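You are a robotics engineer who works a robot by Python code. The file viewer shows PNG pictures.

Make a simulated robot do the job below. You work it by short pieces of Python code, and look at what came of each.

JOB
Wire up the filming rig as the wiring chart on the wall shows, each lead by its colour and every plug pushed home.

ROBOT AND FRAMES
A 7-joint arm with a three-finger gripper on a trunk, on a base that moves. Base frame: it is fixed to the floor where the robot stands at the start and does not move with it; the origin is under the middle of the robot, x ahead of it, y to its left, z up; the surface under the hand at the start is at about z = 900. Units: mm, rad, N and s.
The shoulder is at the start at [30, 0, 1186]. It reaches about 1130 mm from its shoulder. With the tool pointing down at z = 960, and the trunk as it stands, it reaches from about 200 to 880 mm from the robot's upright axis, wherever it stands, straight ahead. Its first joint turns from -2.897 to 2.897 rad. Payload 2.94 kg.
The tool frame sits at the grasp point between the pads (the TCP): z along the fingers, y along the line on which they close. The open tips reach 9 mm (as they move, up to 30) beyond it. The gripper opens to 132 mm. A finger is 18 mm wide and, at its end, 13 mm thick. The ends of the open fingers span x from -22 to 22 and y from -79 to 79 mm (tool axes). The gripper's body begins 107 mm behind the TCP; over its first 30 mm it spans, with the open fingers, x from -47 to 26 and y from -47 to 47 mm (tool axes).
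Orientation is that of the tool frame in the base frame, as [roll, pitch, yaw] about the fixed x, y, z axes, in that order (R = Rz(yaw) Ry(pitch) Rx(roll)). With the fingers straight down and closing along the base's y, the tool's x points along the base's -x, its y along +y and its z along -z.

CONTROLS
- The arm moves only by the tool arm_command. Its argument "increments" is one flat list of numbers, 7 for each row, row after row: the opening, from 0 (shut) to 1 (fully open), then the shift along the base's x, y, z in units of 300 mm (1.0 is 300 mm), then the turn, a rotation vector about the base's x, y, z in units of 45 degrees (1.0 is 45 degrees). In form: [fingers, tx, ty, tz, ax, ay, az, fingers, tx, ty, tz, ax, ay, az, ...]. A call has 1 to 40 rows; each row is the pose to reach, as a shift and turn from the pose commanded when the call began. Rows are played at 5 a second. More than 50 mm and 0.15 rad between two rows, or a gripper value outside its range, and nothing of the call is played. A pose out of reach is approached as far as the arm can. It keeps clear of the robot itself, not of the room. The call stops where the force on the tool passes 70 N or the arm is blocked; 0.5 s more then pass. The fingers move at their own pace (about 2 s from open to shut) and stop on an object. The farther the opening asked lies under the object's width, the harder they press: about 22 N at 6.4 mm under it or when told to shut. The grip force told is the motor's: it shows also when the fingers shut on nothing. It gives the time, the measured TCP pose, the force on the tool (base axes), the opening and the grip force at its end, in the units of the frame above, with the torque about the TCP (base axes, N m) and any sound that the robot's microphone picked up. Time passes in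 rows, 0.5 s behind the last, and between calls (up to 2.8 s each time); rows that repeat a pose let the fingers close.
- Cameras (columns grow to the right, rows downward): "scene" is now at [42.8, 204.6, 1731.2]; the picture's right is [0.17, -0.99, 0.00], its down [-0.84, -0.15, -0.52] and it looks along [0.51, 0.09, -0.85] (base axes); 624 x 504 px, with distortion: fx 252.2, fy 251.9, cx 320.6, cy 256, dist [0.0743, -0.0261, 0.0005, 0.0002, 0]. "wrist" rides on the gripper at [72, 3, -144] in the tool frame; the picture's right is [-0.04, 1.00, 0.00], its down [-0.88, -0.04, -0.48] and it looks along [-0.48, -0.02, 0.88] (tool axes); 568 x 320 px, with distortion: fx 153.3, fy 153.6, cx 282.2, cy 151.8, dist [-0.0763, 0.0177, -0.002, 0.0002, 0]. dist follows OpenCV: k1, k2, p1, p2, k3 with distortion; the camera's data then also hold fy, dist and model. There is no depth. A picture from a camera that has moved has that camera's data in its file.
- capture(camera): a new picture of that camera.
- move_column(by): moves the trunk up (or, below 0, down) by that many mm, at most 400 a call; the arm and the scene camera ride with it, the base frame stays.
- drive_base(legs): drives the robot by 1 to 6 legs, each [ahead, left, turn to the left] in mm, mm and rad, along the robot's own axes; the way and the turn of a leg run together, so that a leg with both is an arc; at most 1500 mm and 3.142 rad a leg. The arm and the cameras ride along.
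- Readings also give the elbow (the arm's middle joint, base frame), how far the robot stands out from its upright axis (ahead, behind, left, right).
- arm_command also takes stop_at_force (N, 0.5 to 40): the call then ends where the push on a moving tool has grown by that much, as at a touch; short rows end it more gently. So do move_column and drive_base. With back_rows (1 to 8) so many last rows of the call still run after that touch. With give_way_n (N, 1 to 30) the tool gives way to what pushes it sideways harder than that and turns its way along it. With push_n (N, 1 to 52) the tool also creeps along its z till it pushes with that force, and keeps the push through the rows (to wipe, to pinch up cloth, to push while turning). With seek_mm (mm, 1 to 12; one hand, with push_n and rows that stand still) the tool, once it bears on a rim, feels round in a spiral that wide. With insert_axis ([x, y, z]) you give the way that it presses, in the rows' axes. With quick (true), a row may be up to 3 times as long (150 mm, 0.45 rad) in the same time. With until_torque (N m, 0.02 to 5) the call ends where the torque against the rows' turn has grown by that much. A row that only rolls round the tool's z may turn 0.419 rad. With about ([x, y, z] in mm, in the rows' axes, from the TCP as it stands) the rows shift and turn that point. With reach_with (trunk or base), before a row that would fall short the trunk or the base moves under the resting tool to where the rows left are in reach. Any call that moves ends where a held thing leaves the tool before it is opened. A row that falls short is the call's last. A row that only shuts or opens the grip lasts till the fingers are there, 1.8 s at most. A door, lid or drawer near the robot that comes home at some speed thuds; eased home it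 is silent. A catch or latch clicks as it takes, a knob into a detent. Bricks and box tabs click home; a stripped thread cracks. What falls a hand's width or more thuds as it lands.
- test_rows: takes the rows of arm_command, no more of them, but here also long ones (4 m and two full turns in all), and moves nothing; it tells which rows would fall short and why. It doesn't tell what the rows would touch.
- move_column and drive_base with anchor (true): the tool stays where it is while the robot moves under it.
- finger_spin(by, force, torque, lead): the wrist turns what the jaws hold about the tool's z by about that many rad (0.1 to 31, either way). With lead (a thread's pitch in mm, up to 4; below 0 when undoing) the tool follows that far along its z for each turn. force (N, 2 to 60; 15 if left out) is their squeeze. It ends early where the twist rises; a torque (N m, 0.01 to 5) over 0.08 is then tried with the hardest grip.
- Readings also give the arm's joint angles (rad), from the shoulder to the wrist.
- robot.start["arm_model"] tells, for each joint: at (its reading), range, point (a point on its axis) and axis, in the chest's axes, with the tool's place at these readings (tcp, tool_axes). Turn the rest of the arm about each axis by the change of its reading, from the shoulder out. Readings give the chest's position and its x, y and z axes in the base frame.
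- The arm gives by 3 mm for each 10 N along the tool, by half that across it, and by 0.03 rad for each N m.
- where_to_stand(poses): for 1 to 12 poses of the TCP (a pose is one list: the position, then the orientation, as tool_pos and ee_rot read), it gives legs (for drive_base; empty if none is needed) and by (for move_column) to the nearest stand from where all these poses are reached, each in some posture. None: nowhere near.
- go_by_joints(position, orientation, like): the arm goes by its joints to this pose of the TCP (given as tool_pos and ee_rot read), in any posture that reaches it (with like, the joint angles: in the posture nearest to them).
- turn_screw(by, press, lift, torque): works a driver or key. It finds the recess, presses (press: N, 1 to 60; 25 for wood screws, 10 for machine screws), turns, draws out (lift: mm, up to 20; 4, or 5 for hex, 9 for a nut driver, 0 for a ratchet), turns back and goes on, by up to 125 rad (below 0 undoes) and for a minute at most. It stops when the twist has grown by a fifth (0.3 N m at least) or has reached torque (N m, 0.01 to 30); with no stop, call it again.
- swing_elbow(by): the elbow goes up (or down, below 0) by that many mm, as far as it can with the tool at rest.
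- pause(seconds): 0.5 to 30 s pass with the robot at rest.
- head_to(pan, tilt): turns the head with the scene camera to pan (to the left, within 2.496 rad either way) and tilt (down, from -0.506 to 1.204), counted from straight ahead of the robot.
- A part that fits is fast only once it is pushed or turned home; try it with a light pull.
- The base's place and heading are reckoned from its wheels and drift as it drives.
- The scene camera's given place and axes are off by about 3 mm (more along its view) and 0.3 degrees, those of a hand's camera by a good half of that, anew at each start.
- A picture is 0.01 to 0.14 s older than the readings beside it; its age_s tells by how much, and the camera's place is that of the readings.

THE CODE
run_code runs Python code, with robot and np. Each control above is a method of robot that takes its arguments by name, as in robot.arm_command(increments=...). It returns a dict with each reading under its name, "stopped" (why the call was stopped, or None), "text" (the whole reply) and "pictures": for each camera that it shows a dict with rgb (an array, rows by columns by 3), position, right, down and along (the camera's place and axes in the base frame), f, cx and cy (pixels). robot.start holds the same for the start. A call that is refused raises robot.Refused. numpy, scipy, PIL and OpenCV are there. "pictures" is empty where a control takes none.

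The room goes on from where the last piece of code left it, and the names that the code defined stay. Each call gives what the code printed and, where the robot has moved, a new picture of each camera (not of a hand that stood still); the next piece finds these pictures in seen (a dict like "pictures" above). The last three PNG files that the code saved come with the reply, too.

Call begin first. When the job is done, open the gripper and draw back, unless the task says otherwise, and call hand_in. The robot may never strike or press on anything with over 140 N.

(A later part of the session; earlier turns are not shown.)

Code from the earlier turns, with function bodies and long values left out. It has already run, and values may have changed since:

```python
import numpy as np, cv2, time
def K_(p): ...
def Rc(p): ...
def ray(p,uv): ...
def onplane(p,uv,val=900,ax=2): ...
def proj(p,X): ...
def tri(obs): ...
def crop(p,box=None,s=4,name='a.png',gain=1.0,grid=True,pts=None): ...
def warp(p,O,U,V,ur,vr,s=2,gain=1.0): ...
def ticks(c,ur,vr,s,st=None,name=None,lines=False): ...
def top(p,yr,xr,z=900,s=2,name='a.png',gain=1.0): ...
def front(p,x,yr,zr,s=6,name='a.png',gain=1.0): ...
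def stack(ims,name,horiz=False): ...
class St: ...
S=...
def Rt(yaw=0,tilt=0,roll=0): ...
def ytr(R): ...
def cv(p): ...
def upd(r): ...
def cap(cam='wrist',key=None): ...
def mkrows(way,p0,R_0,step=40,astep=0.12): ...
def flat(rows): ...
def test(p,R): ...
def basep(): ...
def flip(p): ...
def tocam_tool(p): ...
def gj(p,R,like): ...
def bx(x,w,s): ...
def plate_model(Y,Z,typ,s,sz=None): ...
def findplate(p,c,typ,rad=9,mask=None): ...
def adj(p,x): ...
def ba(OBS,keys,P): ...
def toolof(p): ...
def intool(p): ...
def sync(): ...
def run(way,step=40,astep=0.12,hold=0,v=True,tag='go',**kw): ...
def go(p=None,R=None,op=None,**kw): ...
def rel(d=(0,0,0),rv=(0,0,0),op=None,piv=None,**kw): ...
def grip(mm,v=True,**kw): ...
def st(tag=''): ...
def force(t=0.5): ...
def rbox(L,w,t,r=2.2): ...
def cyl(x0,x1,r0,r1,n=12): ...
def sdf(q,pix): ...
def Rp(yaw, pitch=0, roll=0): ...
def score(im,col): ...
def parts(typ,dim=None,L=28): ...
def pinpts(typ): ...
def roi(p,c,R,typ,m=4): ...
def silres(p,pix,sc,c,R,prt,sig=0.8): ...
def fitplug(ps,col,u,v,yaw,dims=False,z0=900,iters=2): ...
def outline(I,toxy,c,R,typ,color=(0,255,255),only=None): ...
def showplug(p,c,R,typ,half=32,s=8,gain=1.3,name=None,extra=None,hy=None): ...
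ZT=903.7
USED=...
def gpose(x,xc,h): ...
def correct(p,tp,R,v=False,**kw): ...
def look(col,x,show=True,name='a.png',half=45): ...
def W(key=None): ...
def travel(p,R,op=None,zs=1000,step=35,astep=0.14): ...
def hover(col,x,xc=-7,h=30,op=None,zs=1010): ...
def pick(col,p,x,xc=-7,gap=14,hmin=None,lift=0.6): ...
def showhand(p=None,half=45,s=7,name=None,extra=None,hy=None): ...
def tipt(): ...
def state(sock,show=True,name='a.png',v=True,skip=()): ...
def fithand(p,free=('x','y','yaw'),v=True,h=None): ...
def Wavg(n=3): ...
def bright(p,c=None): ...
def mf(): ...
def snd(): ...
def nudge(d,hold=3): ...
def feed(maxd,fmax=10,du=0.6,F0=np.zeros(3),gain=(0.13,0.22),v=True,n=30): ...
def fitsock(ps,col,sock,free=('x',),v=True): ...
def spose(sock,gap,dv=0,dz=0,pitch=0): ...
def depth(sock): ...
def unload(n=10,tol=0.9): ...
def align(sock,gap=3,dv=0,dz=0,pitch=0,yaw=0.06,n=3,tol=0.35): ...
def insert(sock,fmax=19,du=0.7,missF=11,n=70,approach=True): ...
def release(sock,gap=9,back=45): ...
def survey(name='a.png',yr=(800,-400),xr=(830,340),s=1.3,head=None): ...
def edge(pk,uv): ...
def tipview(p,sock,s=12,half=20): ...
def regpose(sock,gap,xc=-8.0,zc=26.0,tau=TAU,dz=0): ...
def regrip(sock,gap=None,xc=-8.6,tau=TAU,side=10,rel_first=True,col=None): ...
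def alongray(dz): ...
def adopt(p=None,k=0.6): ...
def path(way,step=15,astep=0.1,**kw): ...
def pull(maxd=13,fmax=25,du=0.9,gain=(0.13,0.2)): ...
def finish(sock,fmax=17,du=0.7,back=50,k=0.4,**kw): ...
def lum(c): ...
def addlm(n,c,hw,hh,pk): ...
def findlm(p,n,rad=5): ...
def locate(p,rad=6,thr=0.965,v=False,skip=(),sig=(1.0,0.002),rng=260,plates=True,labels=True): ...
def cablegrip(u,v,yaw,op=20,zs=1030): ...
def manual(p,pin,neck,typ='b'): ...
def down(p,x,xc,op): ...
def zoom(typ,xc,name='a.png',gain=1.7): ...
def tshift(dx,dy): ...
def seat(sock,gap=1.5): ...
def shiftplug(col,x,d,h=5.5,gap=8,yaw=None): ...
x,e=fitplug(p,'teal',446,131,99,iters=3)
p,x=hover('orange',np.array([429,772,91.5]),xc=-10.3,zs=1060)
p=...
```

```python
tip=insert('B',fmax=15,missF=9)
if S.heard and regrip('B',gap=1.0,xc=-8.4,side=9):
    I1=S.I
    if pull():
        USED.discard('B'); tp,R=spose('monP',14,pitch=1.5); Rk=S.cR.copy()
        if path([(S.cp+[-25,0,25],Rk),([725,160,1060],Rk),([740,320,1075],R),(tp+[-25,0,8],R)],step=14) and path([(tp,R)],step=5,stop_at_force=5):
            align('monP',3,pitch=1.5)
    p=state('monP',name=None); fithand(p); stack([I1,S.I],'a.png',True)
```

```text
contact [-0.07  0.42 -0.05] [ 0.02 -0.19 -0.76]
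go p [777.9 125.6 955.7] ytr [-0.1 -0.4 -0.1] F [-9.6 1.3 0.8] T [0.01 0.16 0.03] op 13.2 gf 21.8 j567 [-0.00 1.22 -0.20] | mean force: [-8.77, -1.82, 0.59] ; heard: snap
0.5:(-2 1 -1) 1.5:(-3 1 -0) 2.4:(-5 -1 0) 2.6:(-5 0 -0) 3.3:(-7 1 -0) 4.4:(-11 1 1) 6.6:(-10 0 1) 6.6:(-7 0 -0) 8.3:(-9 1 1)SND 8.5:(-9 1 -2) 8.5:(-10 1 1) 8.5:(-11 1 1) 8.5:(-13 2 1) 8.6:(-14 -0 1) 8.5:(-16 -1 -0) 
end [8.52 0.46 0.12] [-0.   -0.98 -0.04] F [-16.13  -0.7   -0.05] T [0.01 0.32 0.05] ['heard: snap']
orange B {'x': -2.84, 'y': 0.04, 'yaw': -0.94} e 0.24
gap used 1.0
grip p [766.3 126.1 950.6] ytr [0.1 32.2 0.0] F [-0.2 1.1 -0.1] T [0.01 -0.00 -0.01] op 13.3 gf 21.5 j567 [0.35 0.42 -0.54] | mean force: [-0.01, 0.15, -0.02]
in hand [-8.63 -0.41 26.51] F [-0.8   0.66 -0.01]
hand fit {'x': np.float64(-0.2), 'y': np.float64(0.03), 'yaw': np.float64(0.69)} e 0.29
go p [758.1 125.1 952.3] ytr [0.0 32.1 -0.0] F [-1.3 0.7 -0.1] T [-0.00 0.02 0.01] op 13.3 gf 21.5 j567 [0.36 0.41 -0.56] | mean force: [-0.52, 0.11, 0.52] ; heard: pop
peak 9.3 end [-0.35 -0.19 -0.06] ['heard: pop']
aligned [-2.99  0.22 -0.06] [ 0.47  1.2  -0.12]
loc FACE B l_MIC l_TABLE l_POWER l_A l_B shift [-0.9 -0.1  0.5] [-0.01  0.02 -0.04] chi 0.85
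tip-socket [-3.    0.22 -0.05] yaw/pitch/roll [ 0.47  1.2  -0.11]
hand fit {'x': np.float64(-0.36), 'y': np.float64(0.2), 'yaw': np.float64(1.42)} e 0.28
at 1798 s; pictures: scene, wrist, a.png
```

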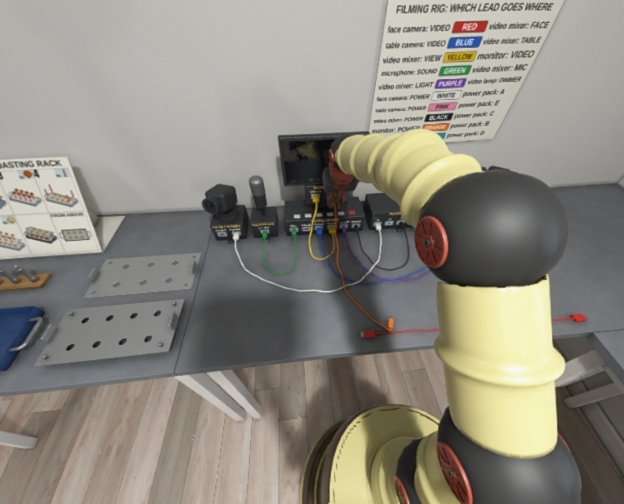

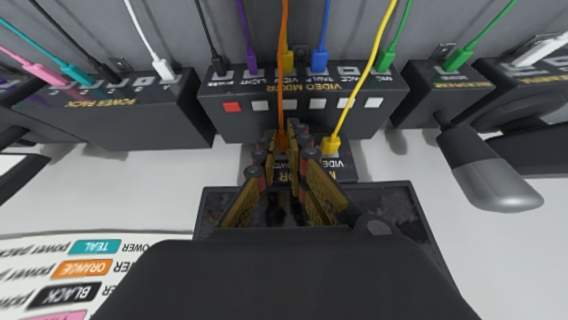

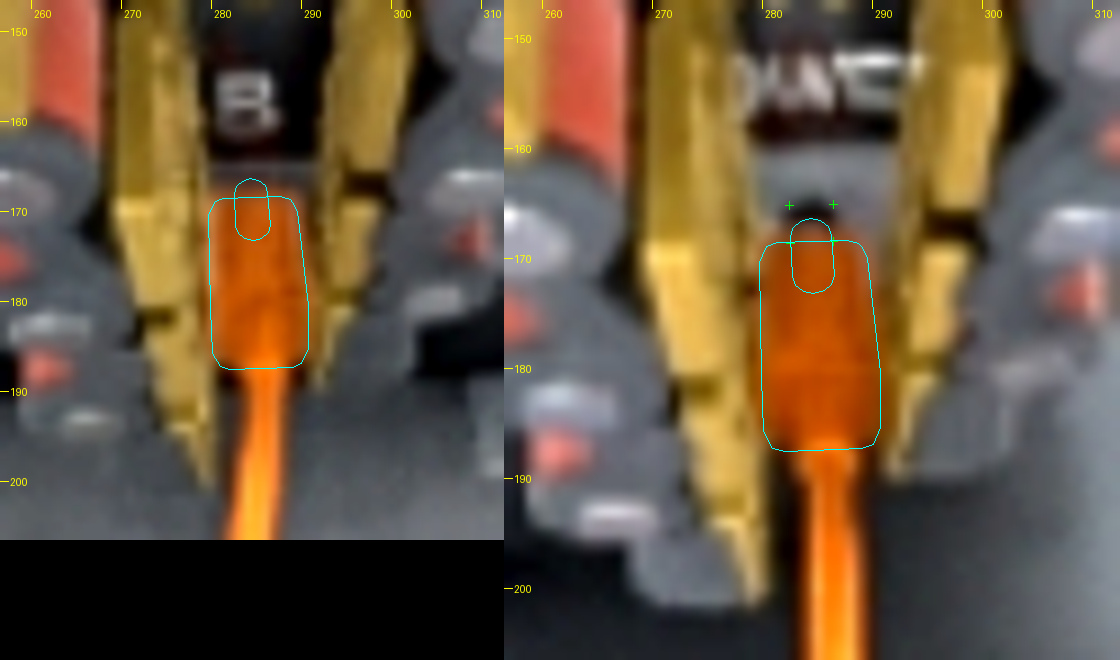

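```python
tip=insert('monP',fmax=17,missF=9)
if S.heard:
    release('monP',back=55); I1=S.I
    path([([690,310,1150],Rt(0,25)),([470,200,1060],Rt(0,0))],step=25); grip(132,v=False)
    p=Wavg(2); stack([top(p,(400,50),(600,340),ZT+5,3,None,gain=1.2),I1],'a.png',True)
```

```text
contact [-1.88 -0.01 -0.55] [ 0.01 -0.19  0.02]
go p [814.8 336.4 1056.0] ytr [0.3 31.5 0.2] F [-9.2 0.7 0.5] T [-0.01 0.18 0.01] op 13.3 gf 21.6 j567 [-0.09 0.64 0.17] | mean force: [-8.91, -2.41, -0.05] ; heard: snap
-0.4:(-1 1 1) 0.3:(-3 0 1) 1.1:(-4 -0 1) 2.1:(-6 0 1) 2.8:(-7 0 -0) 3.7:(-11 0 1) 3.7:(-11 -1 1) 3.8:(-12 1 0) 6.4:(-8 0 -1) 7.3:(-9 0 -0)SND 7.3:(-9 1 0) 7.9:(-10 1 1) 7.9:(-11 1 1) 8.0:(-15 -1 1) 8.0:(-18 -1 1) 
end [ 7.97  0.07 -0.23] [0.17 0.48 0.12] F [-18.27  -1.18   1.24] T [-0.04  0.27 -0.11] ['heard: snap']
unloaded [-0.15  1.44 -0.67] [ 7.99  0.41 -0.35]
orange monP {'x': -3.53, 'y': 0.03, 'yaw': 0.22} e 0.24
at 1840 s; pictures: scene, wrist, a.png
```

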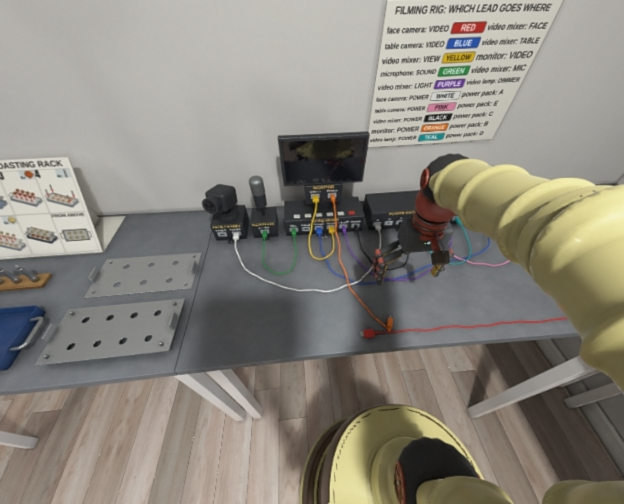

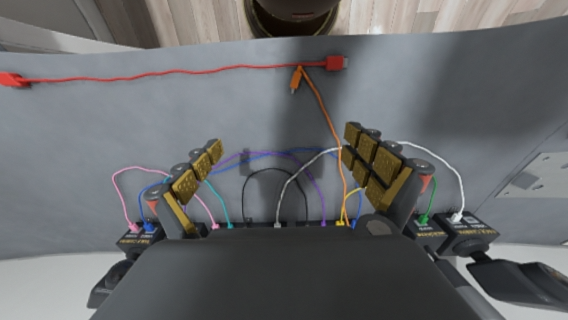

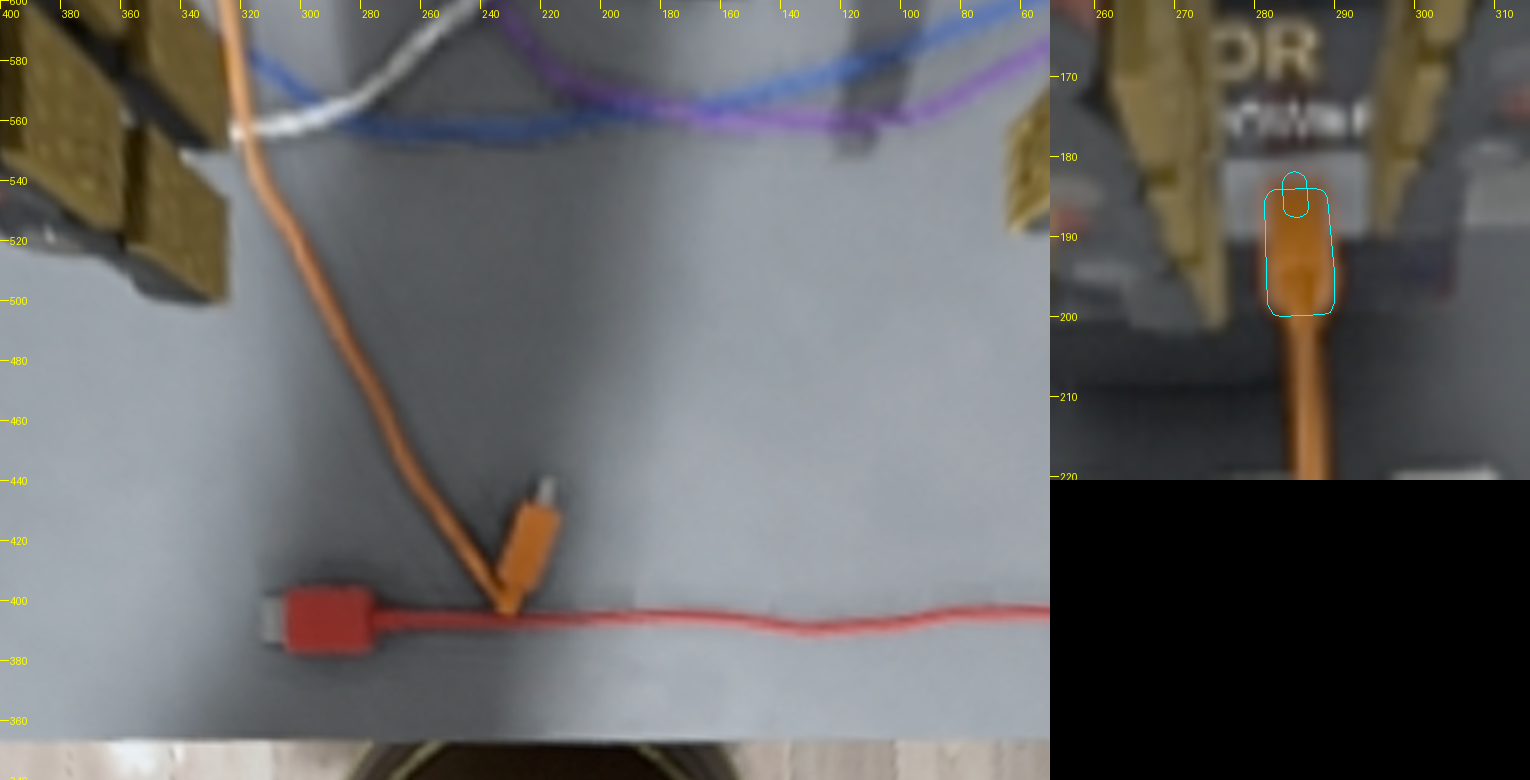

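```python
cablegrip(455,270,30,op=18,zs=1000)
if S.r['opening']>0.5:
    path([(S.cp+[2,2,8],S.cR),(S.cp+[25,45,8],Rt(50)),(S.cp+[35,110,6],Rt(75)),(S.cp+[35,115,1],Rt(75))],step=7,astep=0.06,stop_at_force=5)
grip(20,v=False); rel([0,0,50],step=15,v=False)
travel([500,290,1050],Rt(0,0),132,zs=1030)
p=Wavg(2); top(p,(480,130),(620,360),ZT+5,3,'a.png',gain=1.2)
```

```text
h -0.8
grip p [455.5 269.6 928.3] ytr [30.2 -0.3 0.4] F [-0.5 0.7 0.3] T [-0.01 0.01 -0.01] op 2.3 gf 22.2 j567 [0.01 0.87 -0.53] | mean force: [0.18, -0.12, 0.11]
at 1857 s; pictures: scene, wrist, a.png
```

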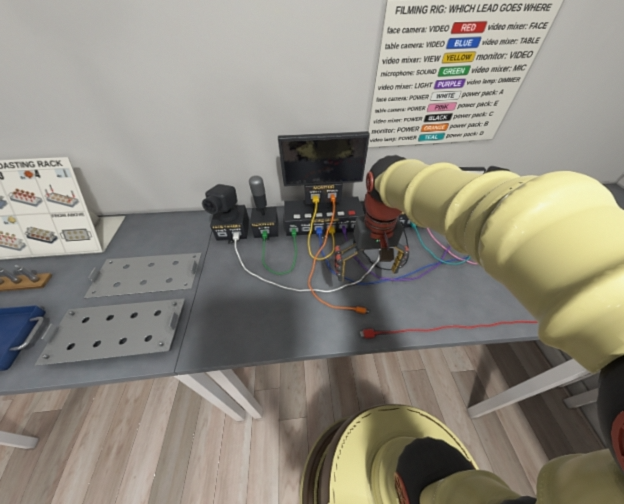

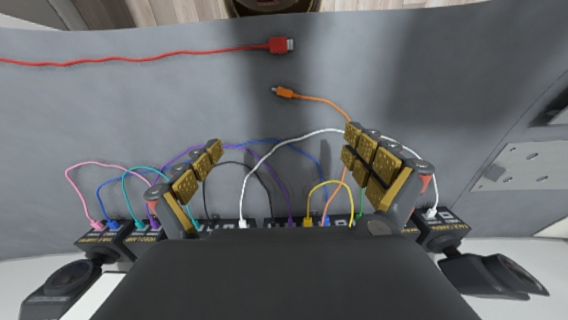

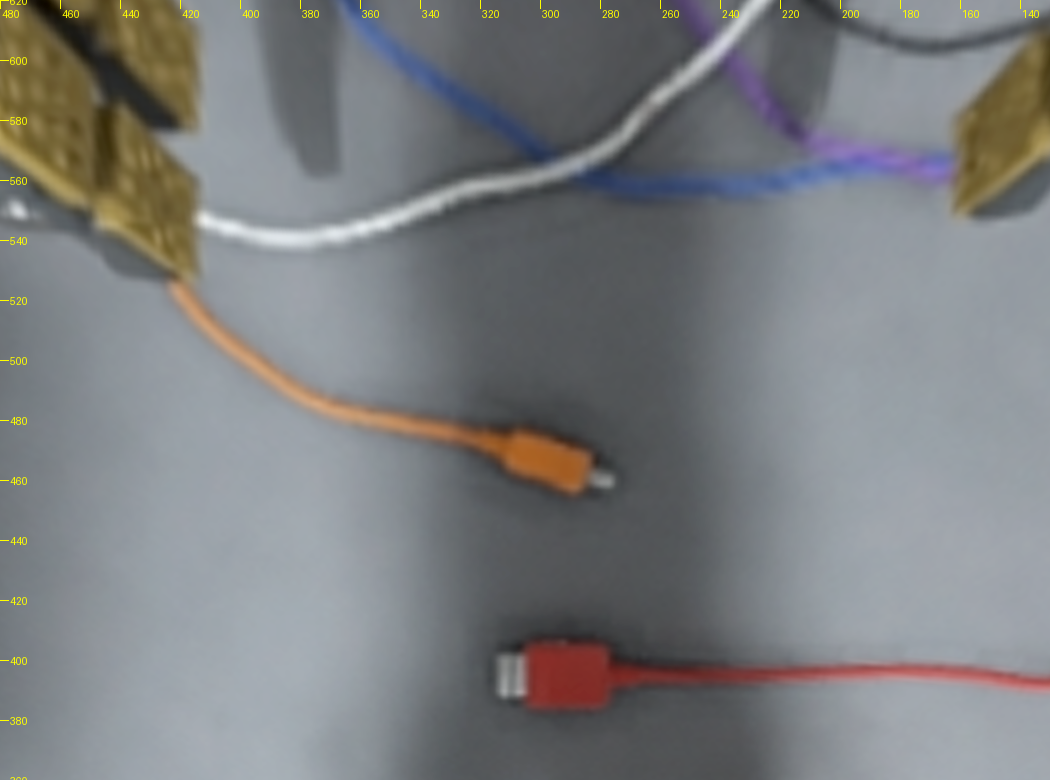

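```python
st()
p=W()
x,e=fitplug(p,'orange',466,297,-107,iters=3)
print(x,e)
top(p,(480,120),(640,330),ZT+5,2.5,'t1.png')
import inspect
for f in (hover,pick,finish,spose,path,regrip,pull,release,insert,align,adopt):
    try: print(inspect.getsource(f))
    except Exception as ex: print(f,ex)
```

```text
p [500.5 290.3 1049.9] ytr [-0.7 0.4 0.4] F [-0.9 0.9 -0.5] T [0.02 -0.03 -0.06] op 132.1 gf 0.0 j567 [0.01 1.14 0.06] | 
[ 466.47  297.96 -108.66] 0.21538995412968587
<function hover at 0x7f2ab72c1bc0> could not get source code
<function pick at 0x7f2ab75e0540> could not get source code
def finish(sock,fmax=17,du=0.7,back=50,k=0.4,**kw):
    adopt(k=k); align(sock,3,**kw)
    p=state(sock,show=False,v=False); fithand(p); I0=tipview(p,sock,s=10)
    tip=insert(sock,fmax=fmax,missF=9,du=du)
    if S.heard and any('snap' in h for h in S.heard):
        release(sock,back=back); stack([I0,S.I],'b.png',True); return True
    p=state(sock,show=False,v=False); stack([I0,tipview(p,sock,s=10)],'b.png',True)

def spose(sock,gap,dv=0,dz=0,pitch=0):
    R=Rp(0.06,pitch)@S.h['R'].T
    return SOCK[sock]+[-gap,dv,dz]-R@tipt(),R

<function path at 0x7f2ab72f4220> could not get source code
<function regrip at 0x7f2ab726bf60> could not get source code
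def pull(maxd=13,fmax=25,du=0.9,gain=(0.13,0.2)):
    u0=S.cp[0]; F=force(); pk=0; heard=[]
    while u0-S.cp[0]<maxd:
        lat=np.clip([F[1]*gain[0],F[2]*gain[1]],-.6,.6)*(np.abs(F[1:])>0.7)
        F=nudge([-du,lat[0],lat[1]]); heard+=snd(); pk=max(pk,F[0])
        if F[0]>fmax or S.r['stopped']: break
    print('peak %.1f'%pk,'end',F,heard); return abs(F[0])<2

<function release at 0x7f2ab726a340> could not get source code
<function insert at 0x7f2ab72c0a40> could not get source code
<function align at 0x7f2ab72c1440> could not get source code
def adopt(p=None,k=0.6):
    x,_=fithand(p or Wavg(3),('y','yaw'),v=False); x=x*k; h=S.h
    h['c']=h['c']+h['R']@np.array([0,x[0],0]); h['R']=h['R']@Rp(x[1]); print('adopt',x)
at 1857 s; pictures: t1.png
```

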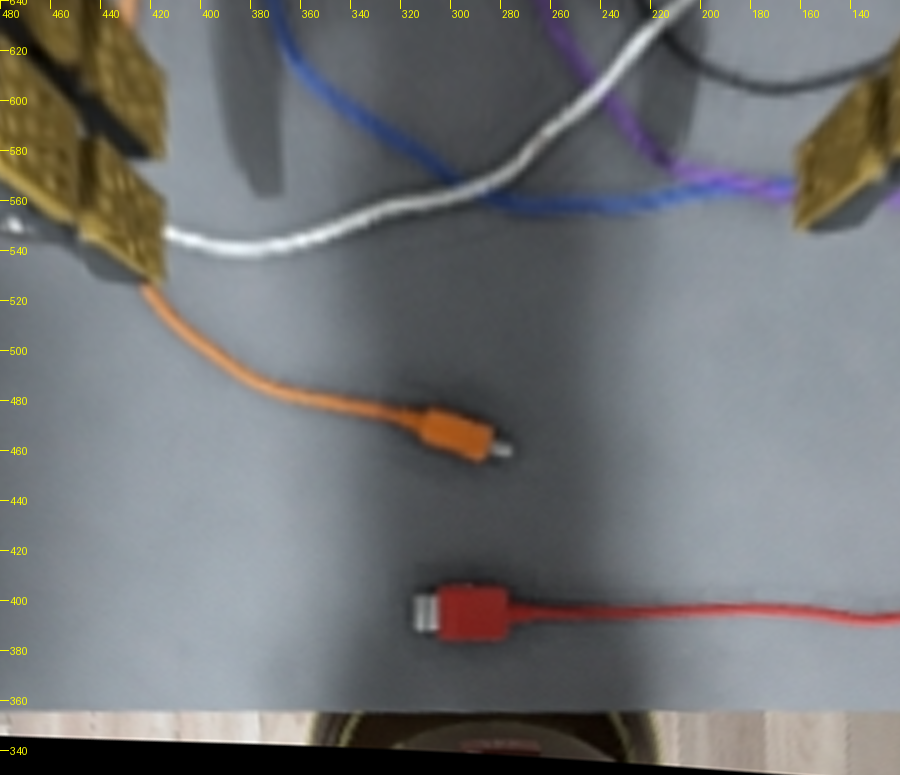

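```python
import glob
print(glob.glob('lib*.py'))
p,x=hover('orange',x,xc=-10.4,zs=1040)
print(x); st()
```

```text
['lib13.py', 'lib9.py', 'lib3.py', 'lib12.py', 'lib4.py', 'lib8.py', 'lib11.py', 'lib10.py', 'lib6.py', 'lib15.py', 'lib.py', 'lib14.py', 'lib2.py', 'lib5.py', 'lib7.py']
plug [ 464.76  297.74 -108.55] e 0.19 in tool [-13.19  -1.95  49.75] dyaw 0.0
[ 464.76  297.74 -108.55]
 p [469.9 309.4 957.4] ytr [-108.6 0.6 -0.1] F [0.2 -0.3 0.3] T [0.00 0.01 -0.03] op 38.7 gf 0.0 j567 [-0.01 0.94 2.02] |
at 1861 s; pictures: scene, wrist, a.png
```

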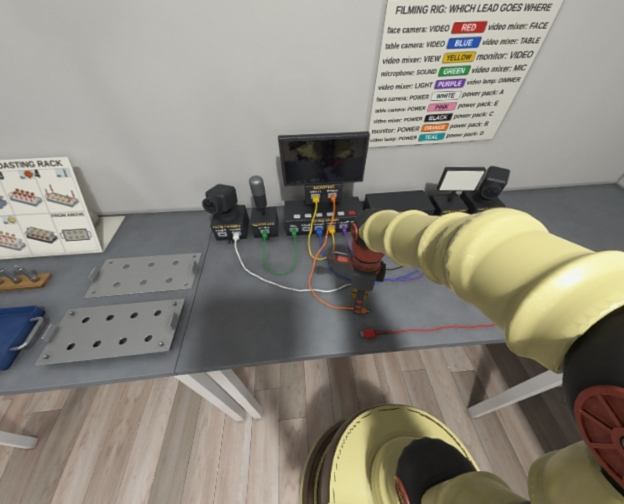

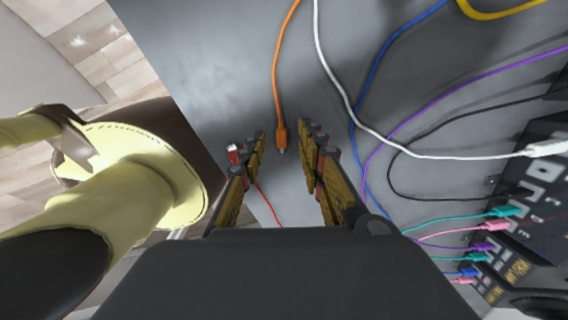

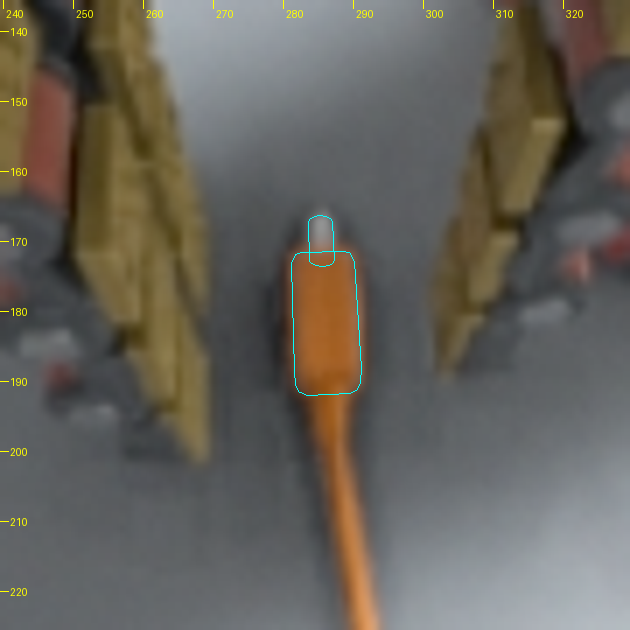

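```python
ok=pick('orange',p,x,xc=-10.4,gap=12)
print(ok); st()
```

```text
plug [ 465.8   300.01 -108.85] e 0.20 in tool [-9.63 -0.08 33.26] dyaw 0.0
touch at h 0.4
plug [ 463.7   298.22 -108.94] e 0.23 in tool [-9.04 -0.4  21.1 ] dyaw -0.0
plug [ 464.86  297.62 -108.55] e 0.22 in tool [-10.61   0.31  22.01] dyaw 0.4
plug [ 464.22  297.54 -108.35] e 0.22 in tool [-10.75  -0.69  21.5 ] dyaw 0.6
grip p [467.7 306.0 930.5] ytr [-108.9 0.1 -0.3] F [-0.2 -0.2 0.2] T [-0.01 0.01 -0.02] op 13.3 gf 21.7 j567 [0.00 0.87 2.00] | mean force: [-0.07, 0.07, -0.27]
in hand [-11.26  -0.3   22.54]
hand fit {'x': np.float64(-0.45), 'y': np.float64(-0.08), 'yaw': np.float64(-0.27)} e 0.29
True
 p [467.7 306.0 930.5] ytr [-108.9 0.1 -0.3] F [-0.2 -0.2 0.2] T [-0.01 0.01 -0.02] op 13.3 gf 21.7 j567 [0.00 0.87 2.00] | mean force: [-0.07, 0.07, -0.27]
at 1869 s; pictures: scene, wrist, a.png
```

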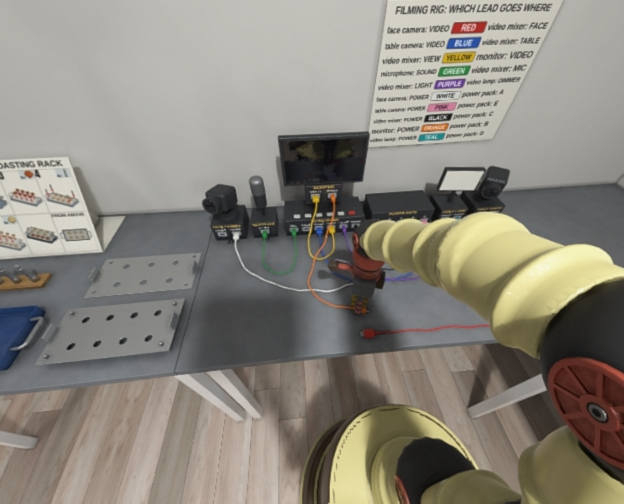

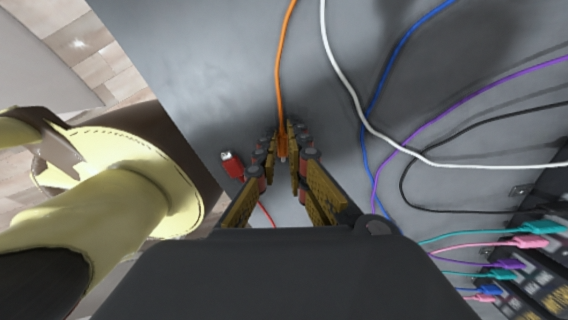

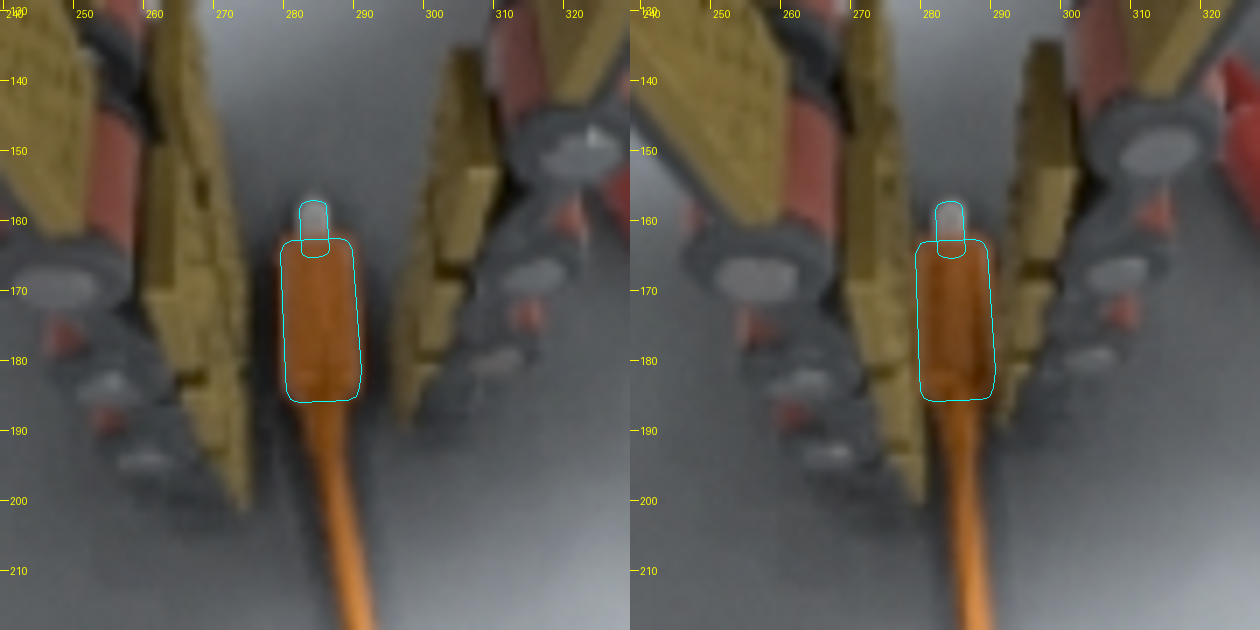

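```python
c=S.cp.copy()
ok=path([(c+[0,0,45],Rt(-108.9,0)),(np.array([520,220,1020.]),Rt(-70,0)),(np.array([600,150,1030.]),Rt(-25,0)),(np.array([690,125,1010.]),Rt(0,0))],step=25,stop_at_force=8)
print(ok); st()
p=W(); fithand(p)
```

```text
True
 p [687.4 125.9 1010.2] ytr [-0.2 -0.1 0.4] F [0.0 -0.5 0.4] T [0.01 -0.00 -0.03] op 13.3 gf 22.0 j567 [0.01 1.19 -0.23] | 
hand fit {'x': np.float64(-0.08), 'y': np.float64(0.08), 'yaw': np.float64(-0.08)} e 0.26
at 1885 s; pictures: scene, wrist
```

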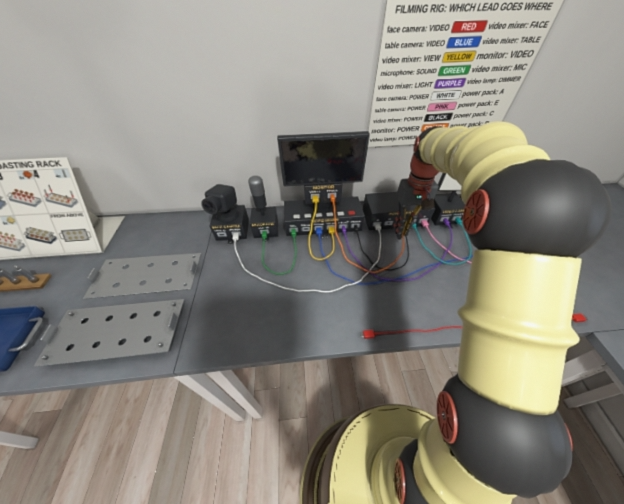

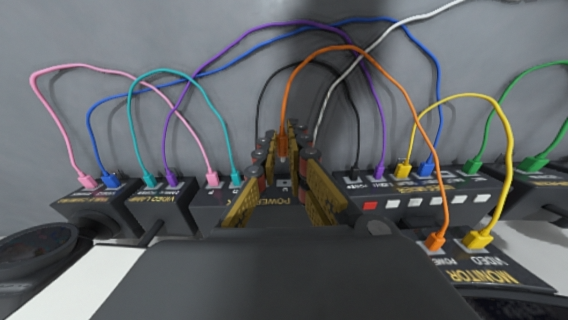

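```python
tp,R=spose('B',10)
print(tp)
ok=path([(tp+[-12,0,35],R),(tp,R)],step=20,stop_at_force=5)
print(ok); st()
p=state('B')
```

```text
[758.33 125.25 956.34]
True
 p [757.8 125.6 957.0] ytr [-0.2 -0.1 0.4] F [-0.7 0.3 0.4] T [-0.00 -0.01 -0.01] op 13.3 gf 21.7 j567 [0.01 1.17 -0.21] | 
loc l_VIEW l_LIGHT l_POWER l_Dd l_E l_dim shift [-0.6 -0.1 -0.1] [-0.02 -0.05 -0.02] chi 0.55
tip-socket [-11.17   0.05   1.22] yaw/pitch/roll [-0.12 -0.12  0.27]
at 1889 s; pictures: scene, wrist, a.png
```

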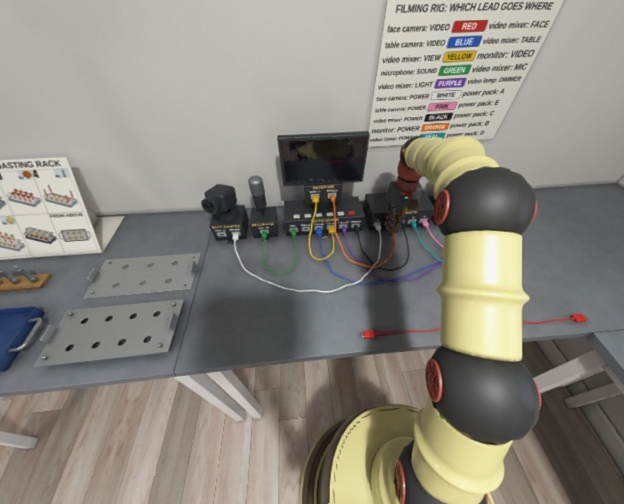

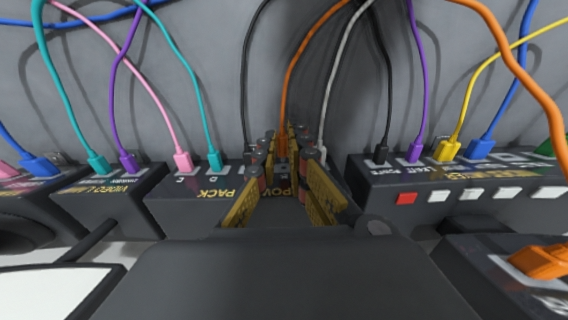

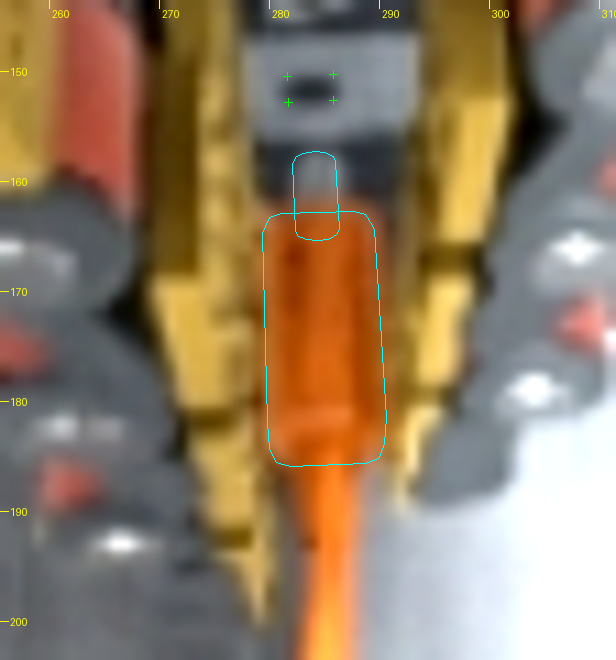

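```python
ok=finish('B',k=0.3)
print(ok); st()
```

```text
adopt [ 0.   -0.35]
aligned [-3.05  0.26  0.36] [-0.01  0.2  -0.21]
tip-socket [-3.04  0.26  0.35] yaw/pitch/roll [-0.01  0.2  -0.21]
hand fit {'x': np.float64(-0.34), 'y': np.float64(0.07), 'yaw': np.float64(-0.56)} e 0.29
contact [-1.6   0.43  0.46] [-0.01  2.04  1.31]
go p [777.2 125.9 956.8] ytr [0.1 -0.5 -0.1] F [-8.4 0.6 -0.9] T [0.02 0.18 0.03] op 13.3 gf 22.1 j567 [-0.00 1.21 -0.20] | mean force: [-8.58, -1.64, 0.67] ; heard: snap
-0.8:(-1 1 2) -0.2:(-2 0 -0) 0.6:(-4 1 -0) 1.8:(-5 1 -1) 2.4:(-7 -1 1) 2.8:(-9 -1 -0) 2.9:(-10 -1 -0) 3.6:(-11 -1 1) 6.5:(-9 1 1)SND 6.5:(-7 1 -0) 7.1:(-9 -1 1) 7.2:(-10 -1 0) 7.5:(-11 1 1) 7.6:(-14 0 1) 7.6:(-14 -0 1) 7.6:(-16 -1 -1) 7.6:(-17 -0 0) 7.8:(-18 2 0) 
end [7.76 0.27 0.22] [-0.17 -1.08 -0.09] F [-18.45   1.67   0.29] T [0.03 0.35 0.08] ['heard: snap']
unloaded [ 0.19  0.23 -0.62] [7.74 0.48 0.68]
orange B {'x': -1.33, 'y': 0.49, 'yaw': -1.27} e 0.18
True
 p [773.5 127.9 1007.5] ytr [0.0 0.0 -0.2] F [-0.6 0.5 0.2] T [0.01 -0.01 0.01] op 22.2 gf 0.0 j567 [-0.00 1.29 -0.20] |
at 1927 s; pictures: scene, wrist, b.png
```

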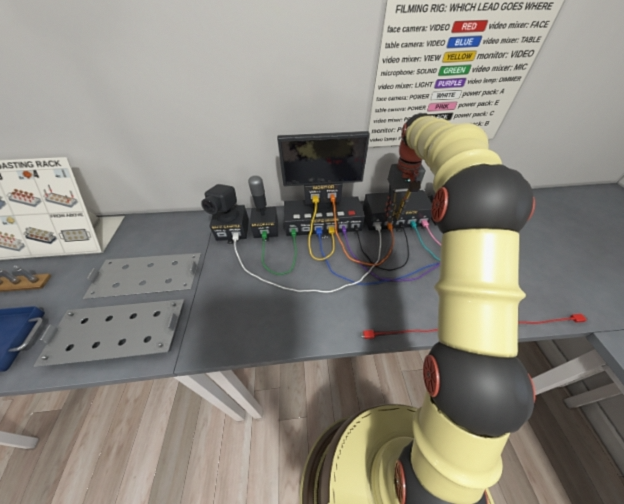

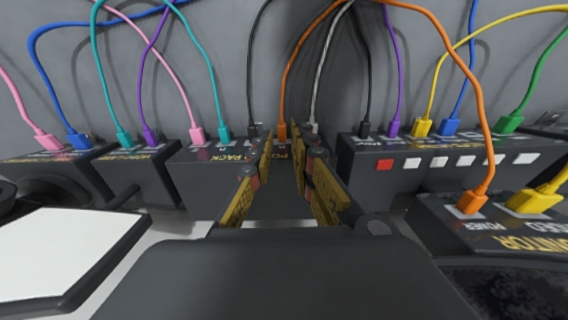

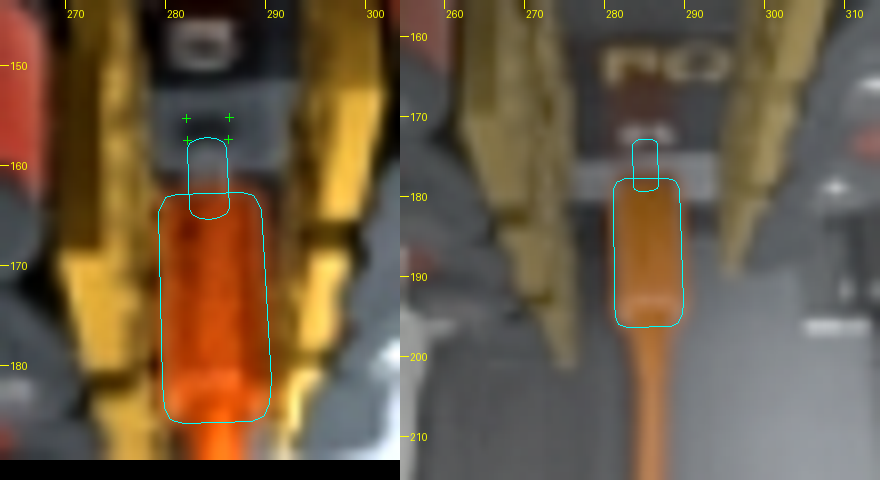

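```python
ok=path([(np.array([700,130,1080.]),Rt(0,0)),(np.array([600,300,1100.]),Rt(0,0)),(np.array([590,470,1080.]),Rt(0,10))],step=35)
grip(132)
p=Wavg(2)
top(p,(800,250),(900,450),ZT+5,1.8,'t1.png')
import re
src={}
for i in ['']+[str(k) for k in range(2,16)]:
    t=open(f'lib{i}.py').read()
    for m in re.finditer(r'^def (\w+)\(.*?(?=^\S|\Z)',t,flags=re.S|re.M):
        src[m.group(1)]=(i,m.group(0))
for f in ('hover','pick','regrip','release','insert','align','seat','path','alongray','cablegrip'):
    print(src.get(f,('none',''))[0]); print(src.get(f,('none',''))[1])
```

```text
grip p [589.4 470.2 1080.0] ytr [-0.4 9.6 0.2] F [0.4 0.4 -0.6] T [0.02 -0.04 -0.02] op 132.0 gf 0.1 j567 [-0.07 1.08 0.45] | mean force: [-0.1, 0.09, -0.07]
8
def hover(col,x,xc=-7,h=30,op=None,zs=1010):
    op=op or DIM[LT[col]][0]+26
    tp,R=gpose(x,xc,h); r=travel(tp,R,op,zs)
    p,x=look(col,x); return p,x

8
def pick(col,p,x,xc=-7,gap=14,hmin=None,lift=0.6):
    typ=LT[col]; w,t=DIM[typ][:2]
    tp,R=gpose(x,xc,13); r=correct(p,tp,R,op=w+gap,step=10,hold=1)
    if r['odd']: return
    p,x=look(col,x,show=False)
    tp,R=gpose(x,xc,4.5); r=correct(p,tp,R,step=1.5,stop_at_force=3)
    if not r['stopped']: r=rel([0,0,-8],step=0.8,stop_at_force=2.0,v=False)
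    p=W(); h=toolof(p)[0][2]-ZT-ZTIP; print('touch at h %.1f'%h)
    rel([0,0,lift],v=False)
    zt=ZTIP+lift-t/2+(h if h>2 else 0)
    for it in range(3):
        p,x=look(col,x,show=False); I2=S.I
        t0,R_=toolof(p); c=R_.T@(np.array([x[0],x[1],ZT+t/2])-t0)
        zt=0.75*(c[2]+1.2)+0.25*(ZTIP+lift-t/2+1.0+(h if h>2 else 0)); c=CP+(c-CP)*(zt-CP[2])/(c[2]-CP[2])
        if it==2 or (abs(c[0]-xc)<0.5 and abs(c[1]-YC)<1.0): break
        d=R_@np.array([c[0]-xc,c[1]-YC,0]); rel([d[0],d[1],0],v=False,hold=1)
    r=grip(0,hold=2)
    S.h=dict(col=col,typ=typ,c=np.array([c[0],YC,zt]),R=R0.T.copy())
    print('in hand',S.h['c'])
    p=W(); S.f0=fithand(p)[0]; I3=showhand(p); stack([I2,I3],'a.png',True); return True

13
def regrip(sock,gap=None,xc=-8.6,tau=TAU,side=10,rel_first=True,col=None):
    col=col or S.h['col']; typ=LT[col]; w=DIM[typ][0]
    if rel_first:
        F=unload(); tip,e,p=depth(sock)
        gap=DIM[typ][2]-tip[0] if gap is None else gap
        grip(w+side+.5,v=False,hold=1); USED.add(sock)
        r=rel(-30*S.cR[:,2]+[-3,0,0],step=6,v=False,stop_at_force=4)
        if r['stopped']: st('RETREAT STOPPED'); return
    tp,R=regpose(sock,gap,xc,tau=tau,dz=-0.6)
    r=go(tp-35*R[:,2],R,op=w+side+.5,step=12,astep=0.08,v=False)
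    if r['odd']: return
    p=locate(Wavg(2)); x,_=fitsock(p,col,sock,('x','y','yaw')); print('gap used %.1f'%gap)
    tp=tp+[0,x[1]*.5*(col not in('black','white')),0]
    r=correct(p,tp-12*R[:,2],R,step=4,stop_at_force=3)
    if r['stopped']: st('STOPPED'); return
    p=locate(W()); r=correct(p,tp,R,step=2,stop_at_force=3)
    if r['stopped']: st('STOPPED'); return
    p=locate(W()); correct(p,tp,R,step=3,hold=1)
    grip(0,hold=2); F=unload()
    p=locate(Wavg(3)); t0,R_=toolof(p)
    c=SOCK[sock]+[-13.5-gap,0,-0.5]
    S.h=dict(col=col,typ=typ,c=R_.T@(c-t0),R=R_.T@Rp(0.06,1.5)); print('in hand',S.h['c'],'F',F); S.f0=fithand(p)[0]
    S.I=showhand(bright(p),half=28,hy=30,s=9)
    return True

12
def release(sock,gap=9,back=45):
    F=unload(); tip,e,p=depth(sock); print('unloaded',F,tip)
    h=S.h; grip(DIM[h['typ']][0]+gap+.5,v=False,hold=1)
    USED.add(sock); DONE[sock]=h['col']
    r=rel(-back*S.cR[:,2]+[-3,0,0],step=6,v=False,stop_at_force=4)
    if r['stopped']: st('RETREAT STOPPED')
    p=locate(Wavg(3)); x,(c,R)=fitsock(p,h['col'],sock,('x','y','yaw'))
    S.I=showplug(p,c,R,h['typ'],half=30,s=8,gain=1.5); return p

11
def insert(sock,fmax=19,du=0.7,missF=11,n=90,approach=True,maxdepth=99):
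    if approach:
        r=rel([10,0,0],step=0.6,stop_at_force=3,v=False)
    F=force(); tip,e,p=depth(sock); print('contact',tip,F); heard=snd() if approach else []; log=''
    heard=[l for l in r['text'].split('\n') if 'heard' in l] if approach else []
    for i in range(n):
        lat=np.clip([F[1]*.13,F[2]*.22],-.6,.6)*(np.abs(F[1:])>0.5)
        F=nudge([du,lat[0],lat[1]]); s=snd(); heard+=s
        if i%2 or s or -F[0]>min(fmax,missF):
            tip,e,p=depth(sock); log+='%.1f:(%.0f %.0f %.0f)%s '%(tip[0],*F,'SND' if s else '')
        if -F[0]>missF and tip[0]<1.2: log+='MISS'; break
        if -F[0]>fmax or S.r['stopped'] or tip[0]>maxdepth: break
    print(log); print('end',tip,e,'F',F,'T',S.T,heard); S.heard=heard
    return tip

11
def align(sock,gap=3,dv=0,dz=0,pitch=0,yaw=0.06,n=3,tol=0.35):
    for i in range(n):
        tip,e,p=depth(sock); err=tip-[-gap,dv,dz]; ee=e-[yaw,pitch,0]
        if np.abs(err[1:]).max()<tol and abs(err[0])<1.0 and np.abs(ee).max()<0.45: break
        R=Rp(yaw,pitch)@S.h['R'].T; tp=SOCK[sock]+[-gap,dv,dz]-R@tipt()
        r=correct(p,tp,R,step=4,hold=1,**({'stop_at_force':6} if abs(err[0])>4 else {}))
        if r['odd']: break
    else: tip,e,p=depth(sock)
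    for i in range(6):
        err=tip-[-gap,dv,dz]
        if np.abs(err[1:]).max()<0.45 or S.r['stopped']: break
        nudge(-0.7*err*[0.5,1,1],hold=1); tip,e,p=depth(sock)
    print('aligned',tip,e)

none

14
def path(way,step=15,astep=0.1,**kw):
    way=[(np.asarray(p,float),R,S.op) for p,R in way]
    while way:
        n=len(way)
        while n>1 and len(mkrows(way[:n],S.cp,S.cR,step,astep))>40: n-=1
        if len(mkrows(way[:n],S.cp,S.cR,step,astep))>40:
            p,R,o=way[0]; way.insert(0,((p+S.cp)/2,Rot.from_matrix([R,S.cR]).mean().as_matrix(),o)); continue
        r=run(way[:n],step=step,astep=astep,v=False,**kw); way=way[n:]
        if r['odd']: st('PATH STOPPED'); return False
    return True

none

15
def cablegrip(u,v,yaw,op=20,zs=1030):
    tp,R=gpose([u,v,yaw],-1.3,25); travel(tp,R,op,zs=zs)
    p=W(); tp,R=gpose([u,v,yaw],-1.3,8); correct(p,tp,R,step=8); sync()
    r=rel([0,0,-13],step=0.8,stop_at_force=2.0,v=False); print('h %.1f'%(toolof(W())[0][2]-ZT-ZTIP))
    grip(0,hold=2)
at 1933 s; pictures: scene, wrist, t1.png
```

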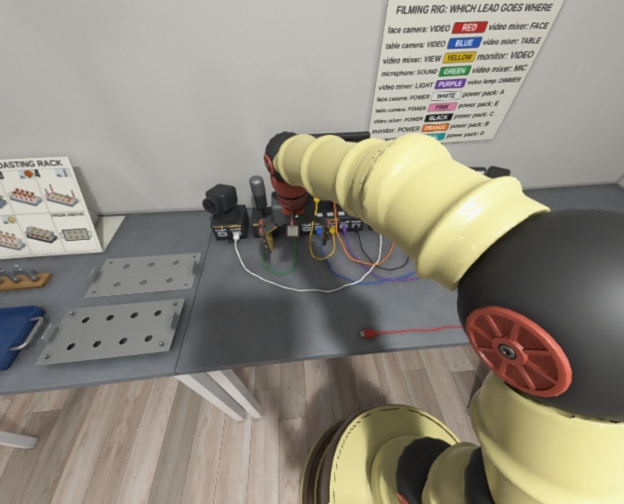

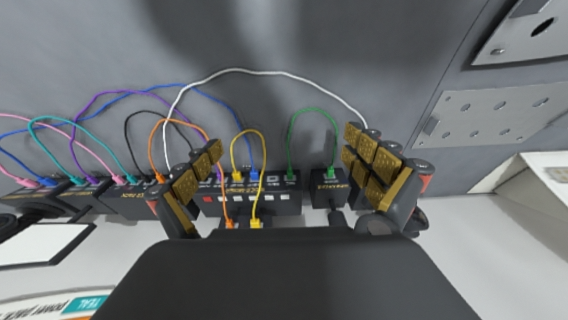

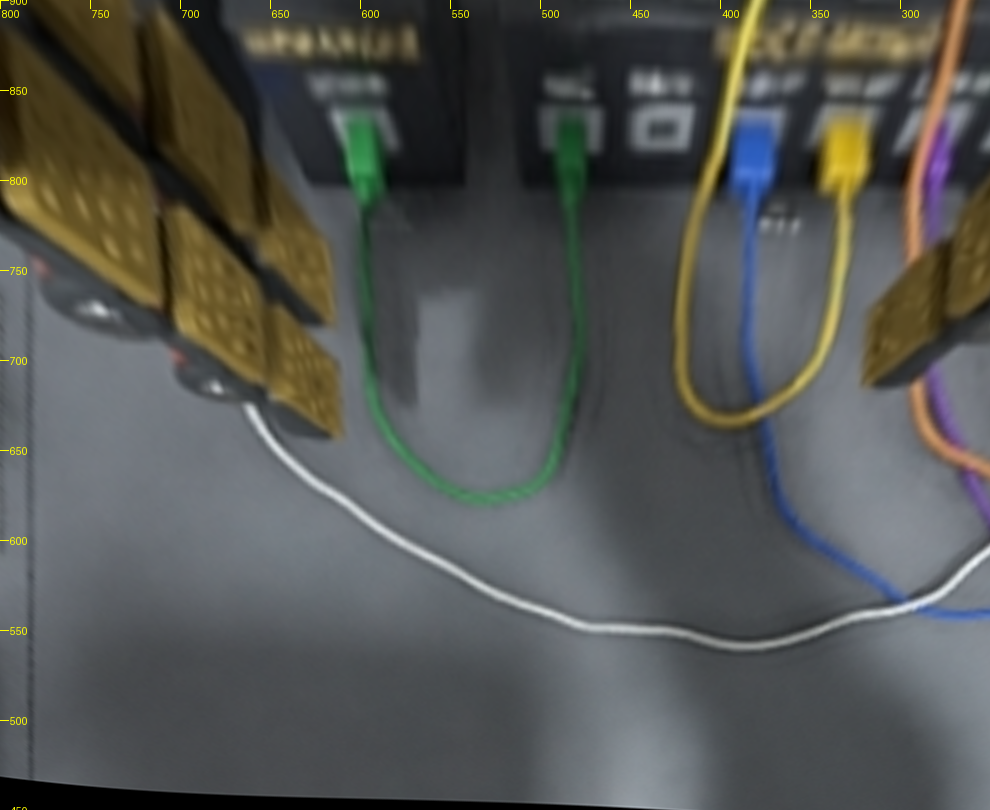

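```python
p1=p
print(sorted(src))
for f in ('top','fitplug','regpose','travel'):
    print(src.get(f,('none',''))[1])
path([(np.array([640,600,1050.]),Rt(-40,10))],step=30)
p2=Wavg(2)
from PIL import Image
Image.fromarray(p2['rgb'].astype('uint8')).resize((1136,640),Image.LANCZOS).save('t2.png')
Image.fromarray(p1['rgb'].astype('uint8')).resize((1136,640),Image.LANCZOS).save('t1.png')
```

```text
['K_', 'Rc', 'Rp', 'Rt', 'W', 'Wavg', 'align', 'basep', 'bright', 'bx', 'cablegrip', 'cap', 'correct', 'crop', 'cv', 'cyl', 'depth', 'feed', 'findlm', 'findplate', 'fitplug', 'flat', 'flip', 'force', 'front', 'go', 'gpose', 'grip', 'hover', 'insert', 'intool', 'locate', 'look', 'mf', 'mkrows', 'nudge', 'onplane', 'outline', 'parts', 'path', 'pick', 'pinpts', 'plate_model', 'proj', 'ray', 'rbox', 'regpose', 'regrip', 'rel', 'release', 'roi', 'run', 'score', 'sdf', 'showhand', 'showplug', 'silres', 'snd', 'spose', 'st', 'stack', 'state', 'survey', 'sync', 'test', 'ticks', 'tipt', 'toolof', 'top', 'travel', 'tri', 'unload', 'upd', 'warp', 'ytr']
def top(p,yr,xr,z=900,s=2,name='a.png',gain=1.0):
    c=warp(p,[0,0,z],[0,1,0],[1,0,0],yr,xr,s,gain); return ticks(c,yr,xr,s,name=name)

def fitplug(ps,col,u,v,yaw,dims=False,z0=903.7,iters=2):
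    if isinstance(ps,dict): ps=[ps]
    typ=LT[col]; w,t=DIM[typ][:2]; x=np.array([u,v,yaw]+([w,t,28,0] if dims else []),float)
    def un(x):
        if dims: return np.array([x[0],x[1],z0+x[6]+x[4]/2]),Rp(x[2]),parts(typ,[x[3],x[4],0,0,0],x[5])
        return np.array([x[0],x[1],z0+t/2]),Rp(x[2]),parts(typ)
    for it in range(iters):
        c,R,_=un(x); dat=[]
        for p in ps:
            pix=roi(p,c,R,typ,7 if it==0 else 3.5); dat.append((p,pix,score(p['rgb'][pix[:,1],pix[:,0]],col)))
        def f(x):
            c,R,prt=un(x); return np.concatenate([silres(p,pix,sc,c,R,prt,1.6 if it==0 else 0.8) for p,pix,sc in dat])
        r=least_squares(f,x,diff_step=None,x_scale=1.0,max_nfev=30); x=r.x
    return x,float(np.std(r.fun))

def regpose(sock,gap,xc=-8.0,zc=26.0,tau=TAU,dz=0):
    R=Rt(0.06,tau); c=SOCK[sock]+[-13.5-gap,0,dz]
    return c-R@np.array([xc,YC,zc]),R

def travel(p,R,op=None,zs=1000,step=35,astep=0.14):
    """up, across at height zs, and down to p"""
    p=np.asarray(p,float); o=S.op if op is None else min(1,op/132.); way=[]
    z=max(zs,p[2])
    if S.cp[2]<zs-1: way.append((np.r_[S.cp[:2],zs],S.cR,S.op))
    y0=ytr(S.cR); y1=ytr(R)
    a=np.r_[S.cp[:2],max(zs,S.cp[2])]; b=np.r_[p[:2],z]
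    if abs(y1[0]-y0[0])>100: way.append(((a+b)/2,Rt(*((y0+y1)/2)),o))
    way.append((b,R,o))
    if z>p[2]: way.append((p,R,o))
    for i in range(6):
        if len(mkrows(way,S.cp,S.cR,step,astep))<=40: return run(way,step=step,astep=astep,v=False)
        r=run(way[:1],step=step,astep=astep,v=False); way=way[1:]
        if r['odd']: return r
at 1935 s; pictures: scene, wrist, t2.png, t1.png
```

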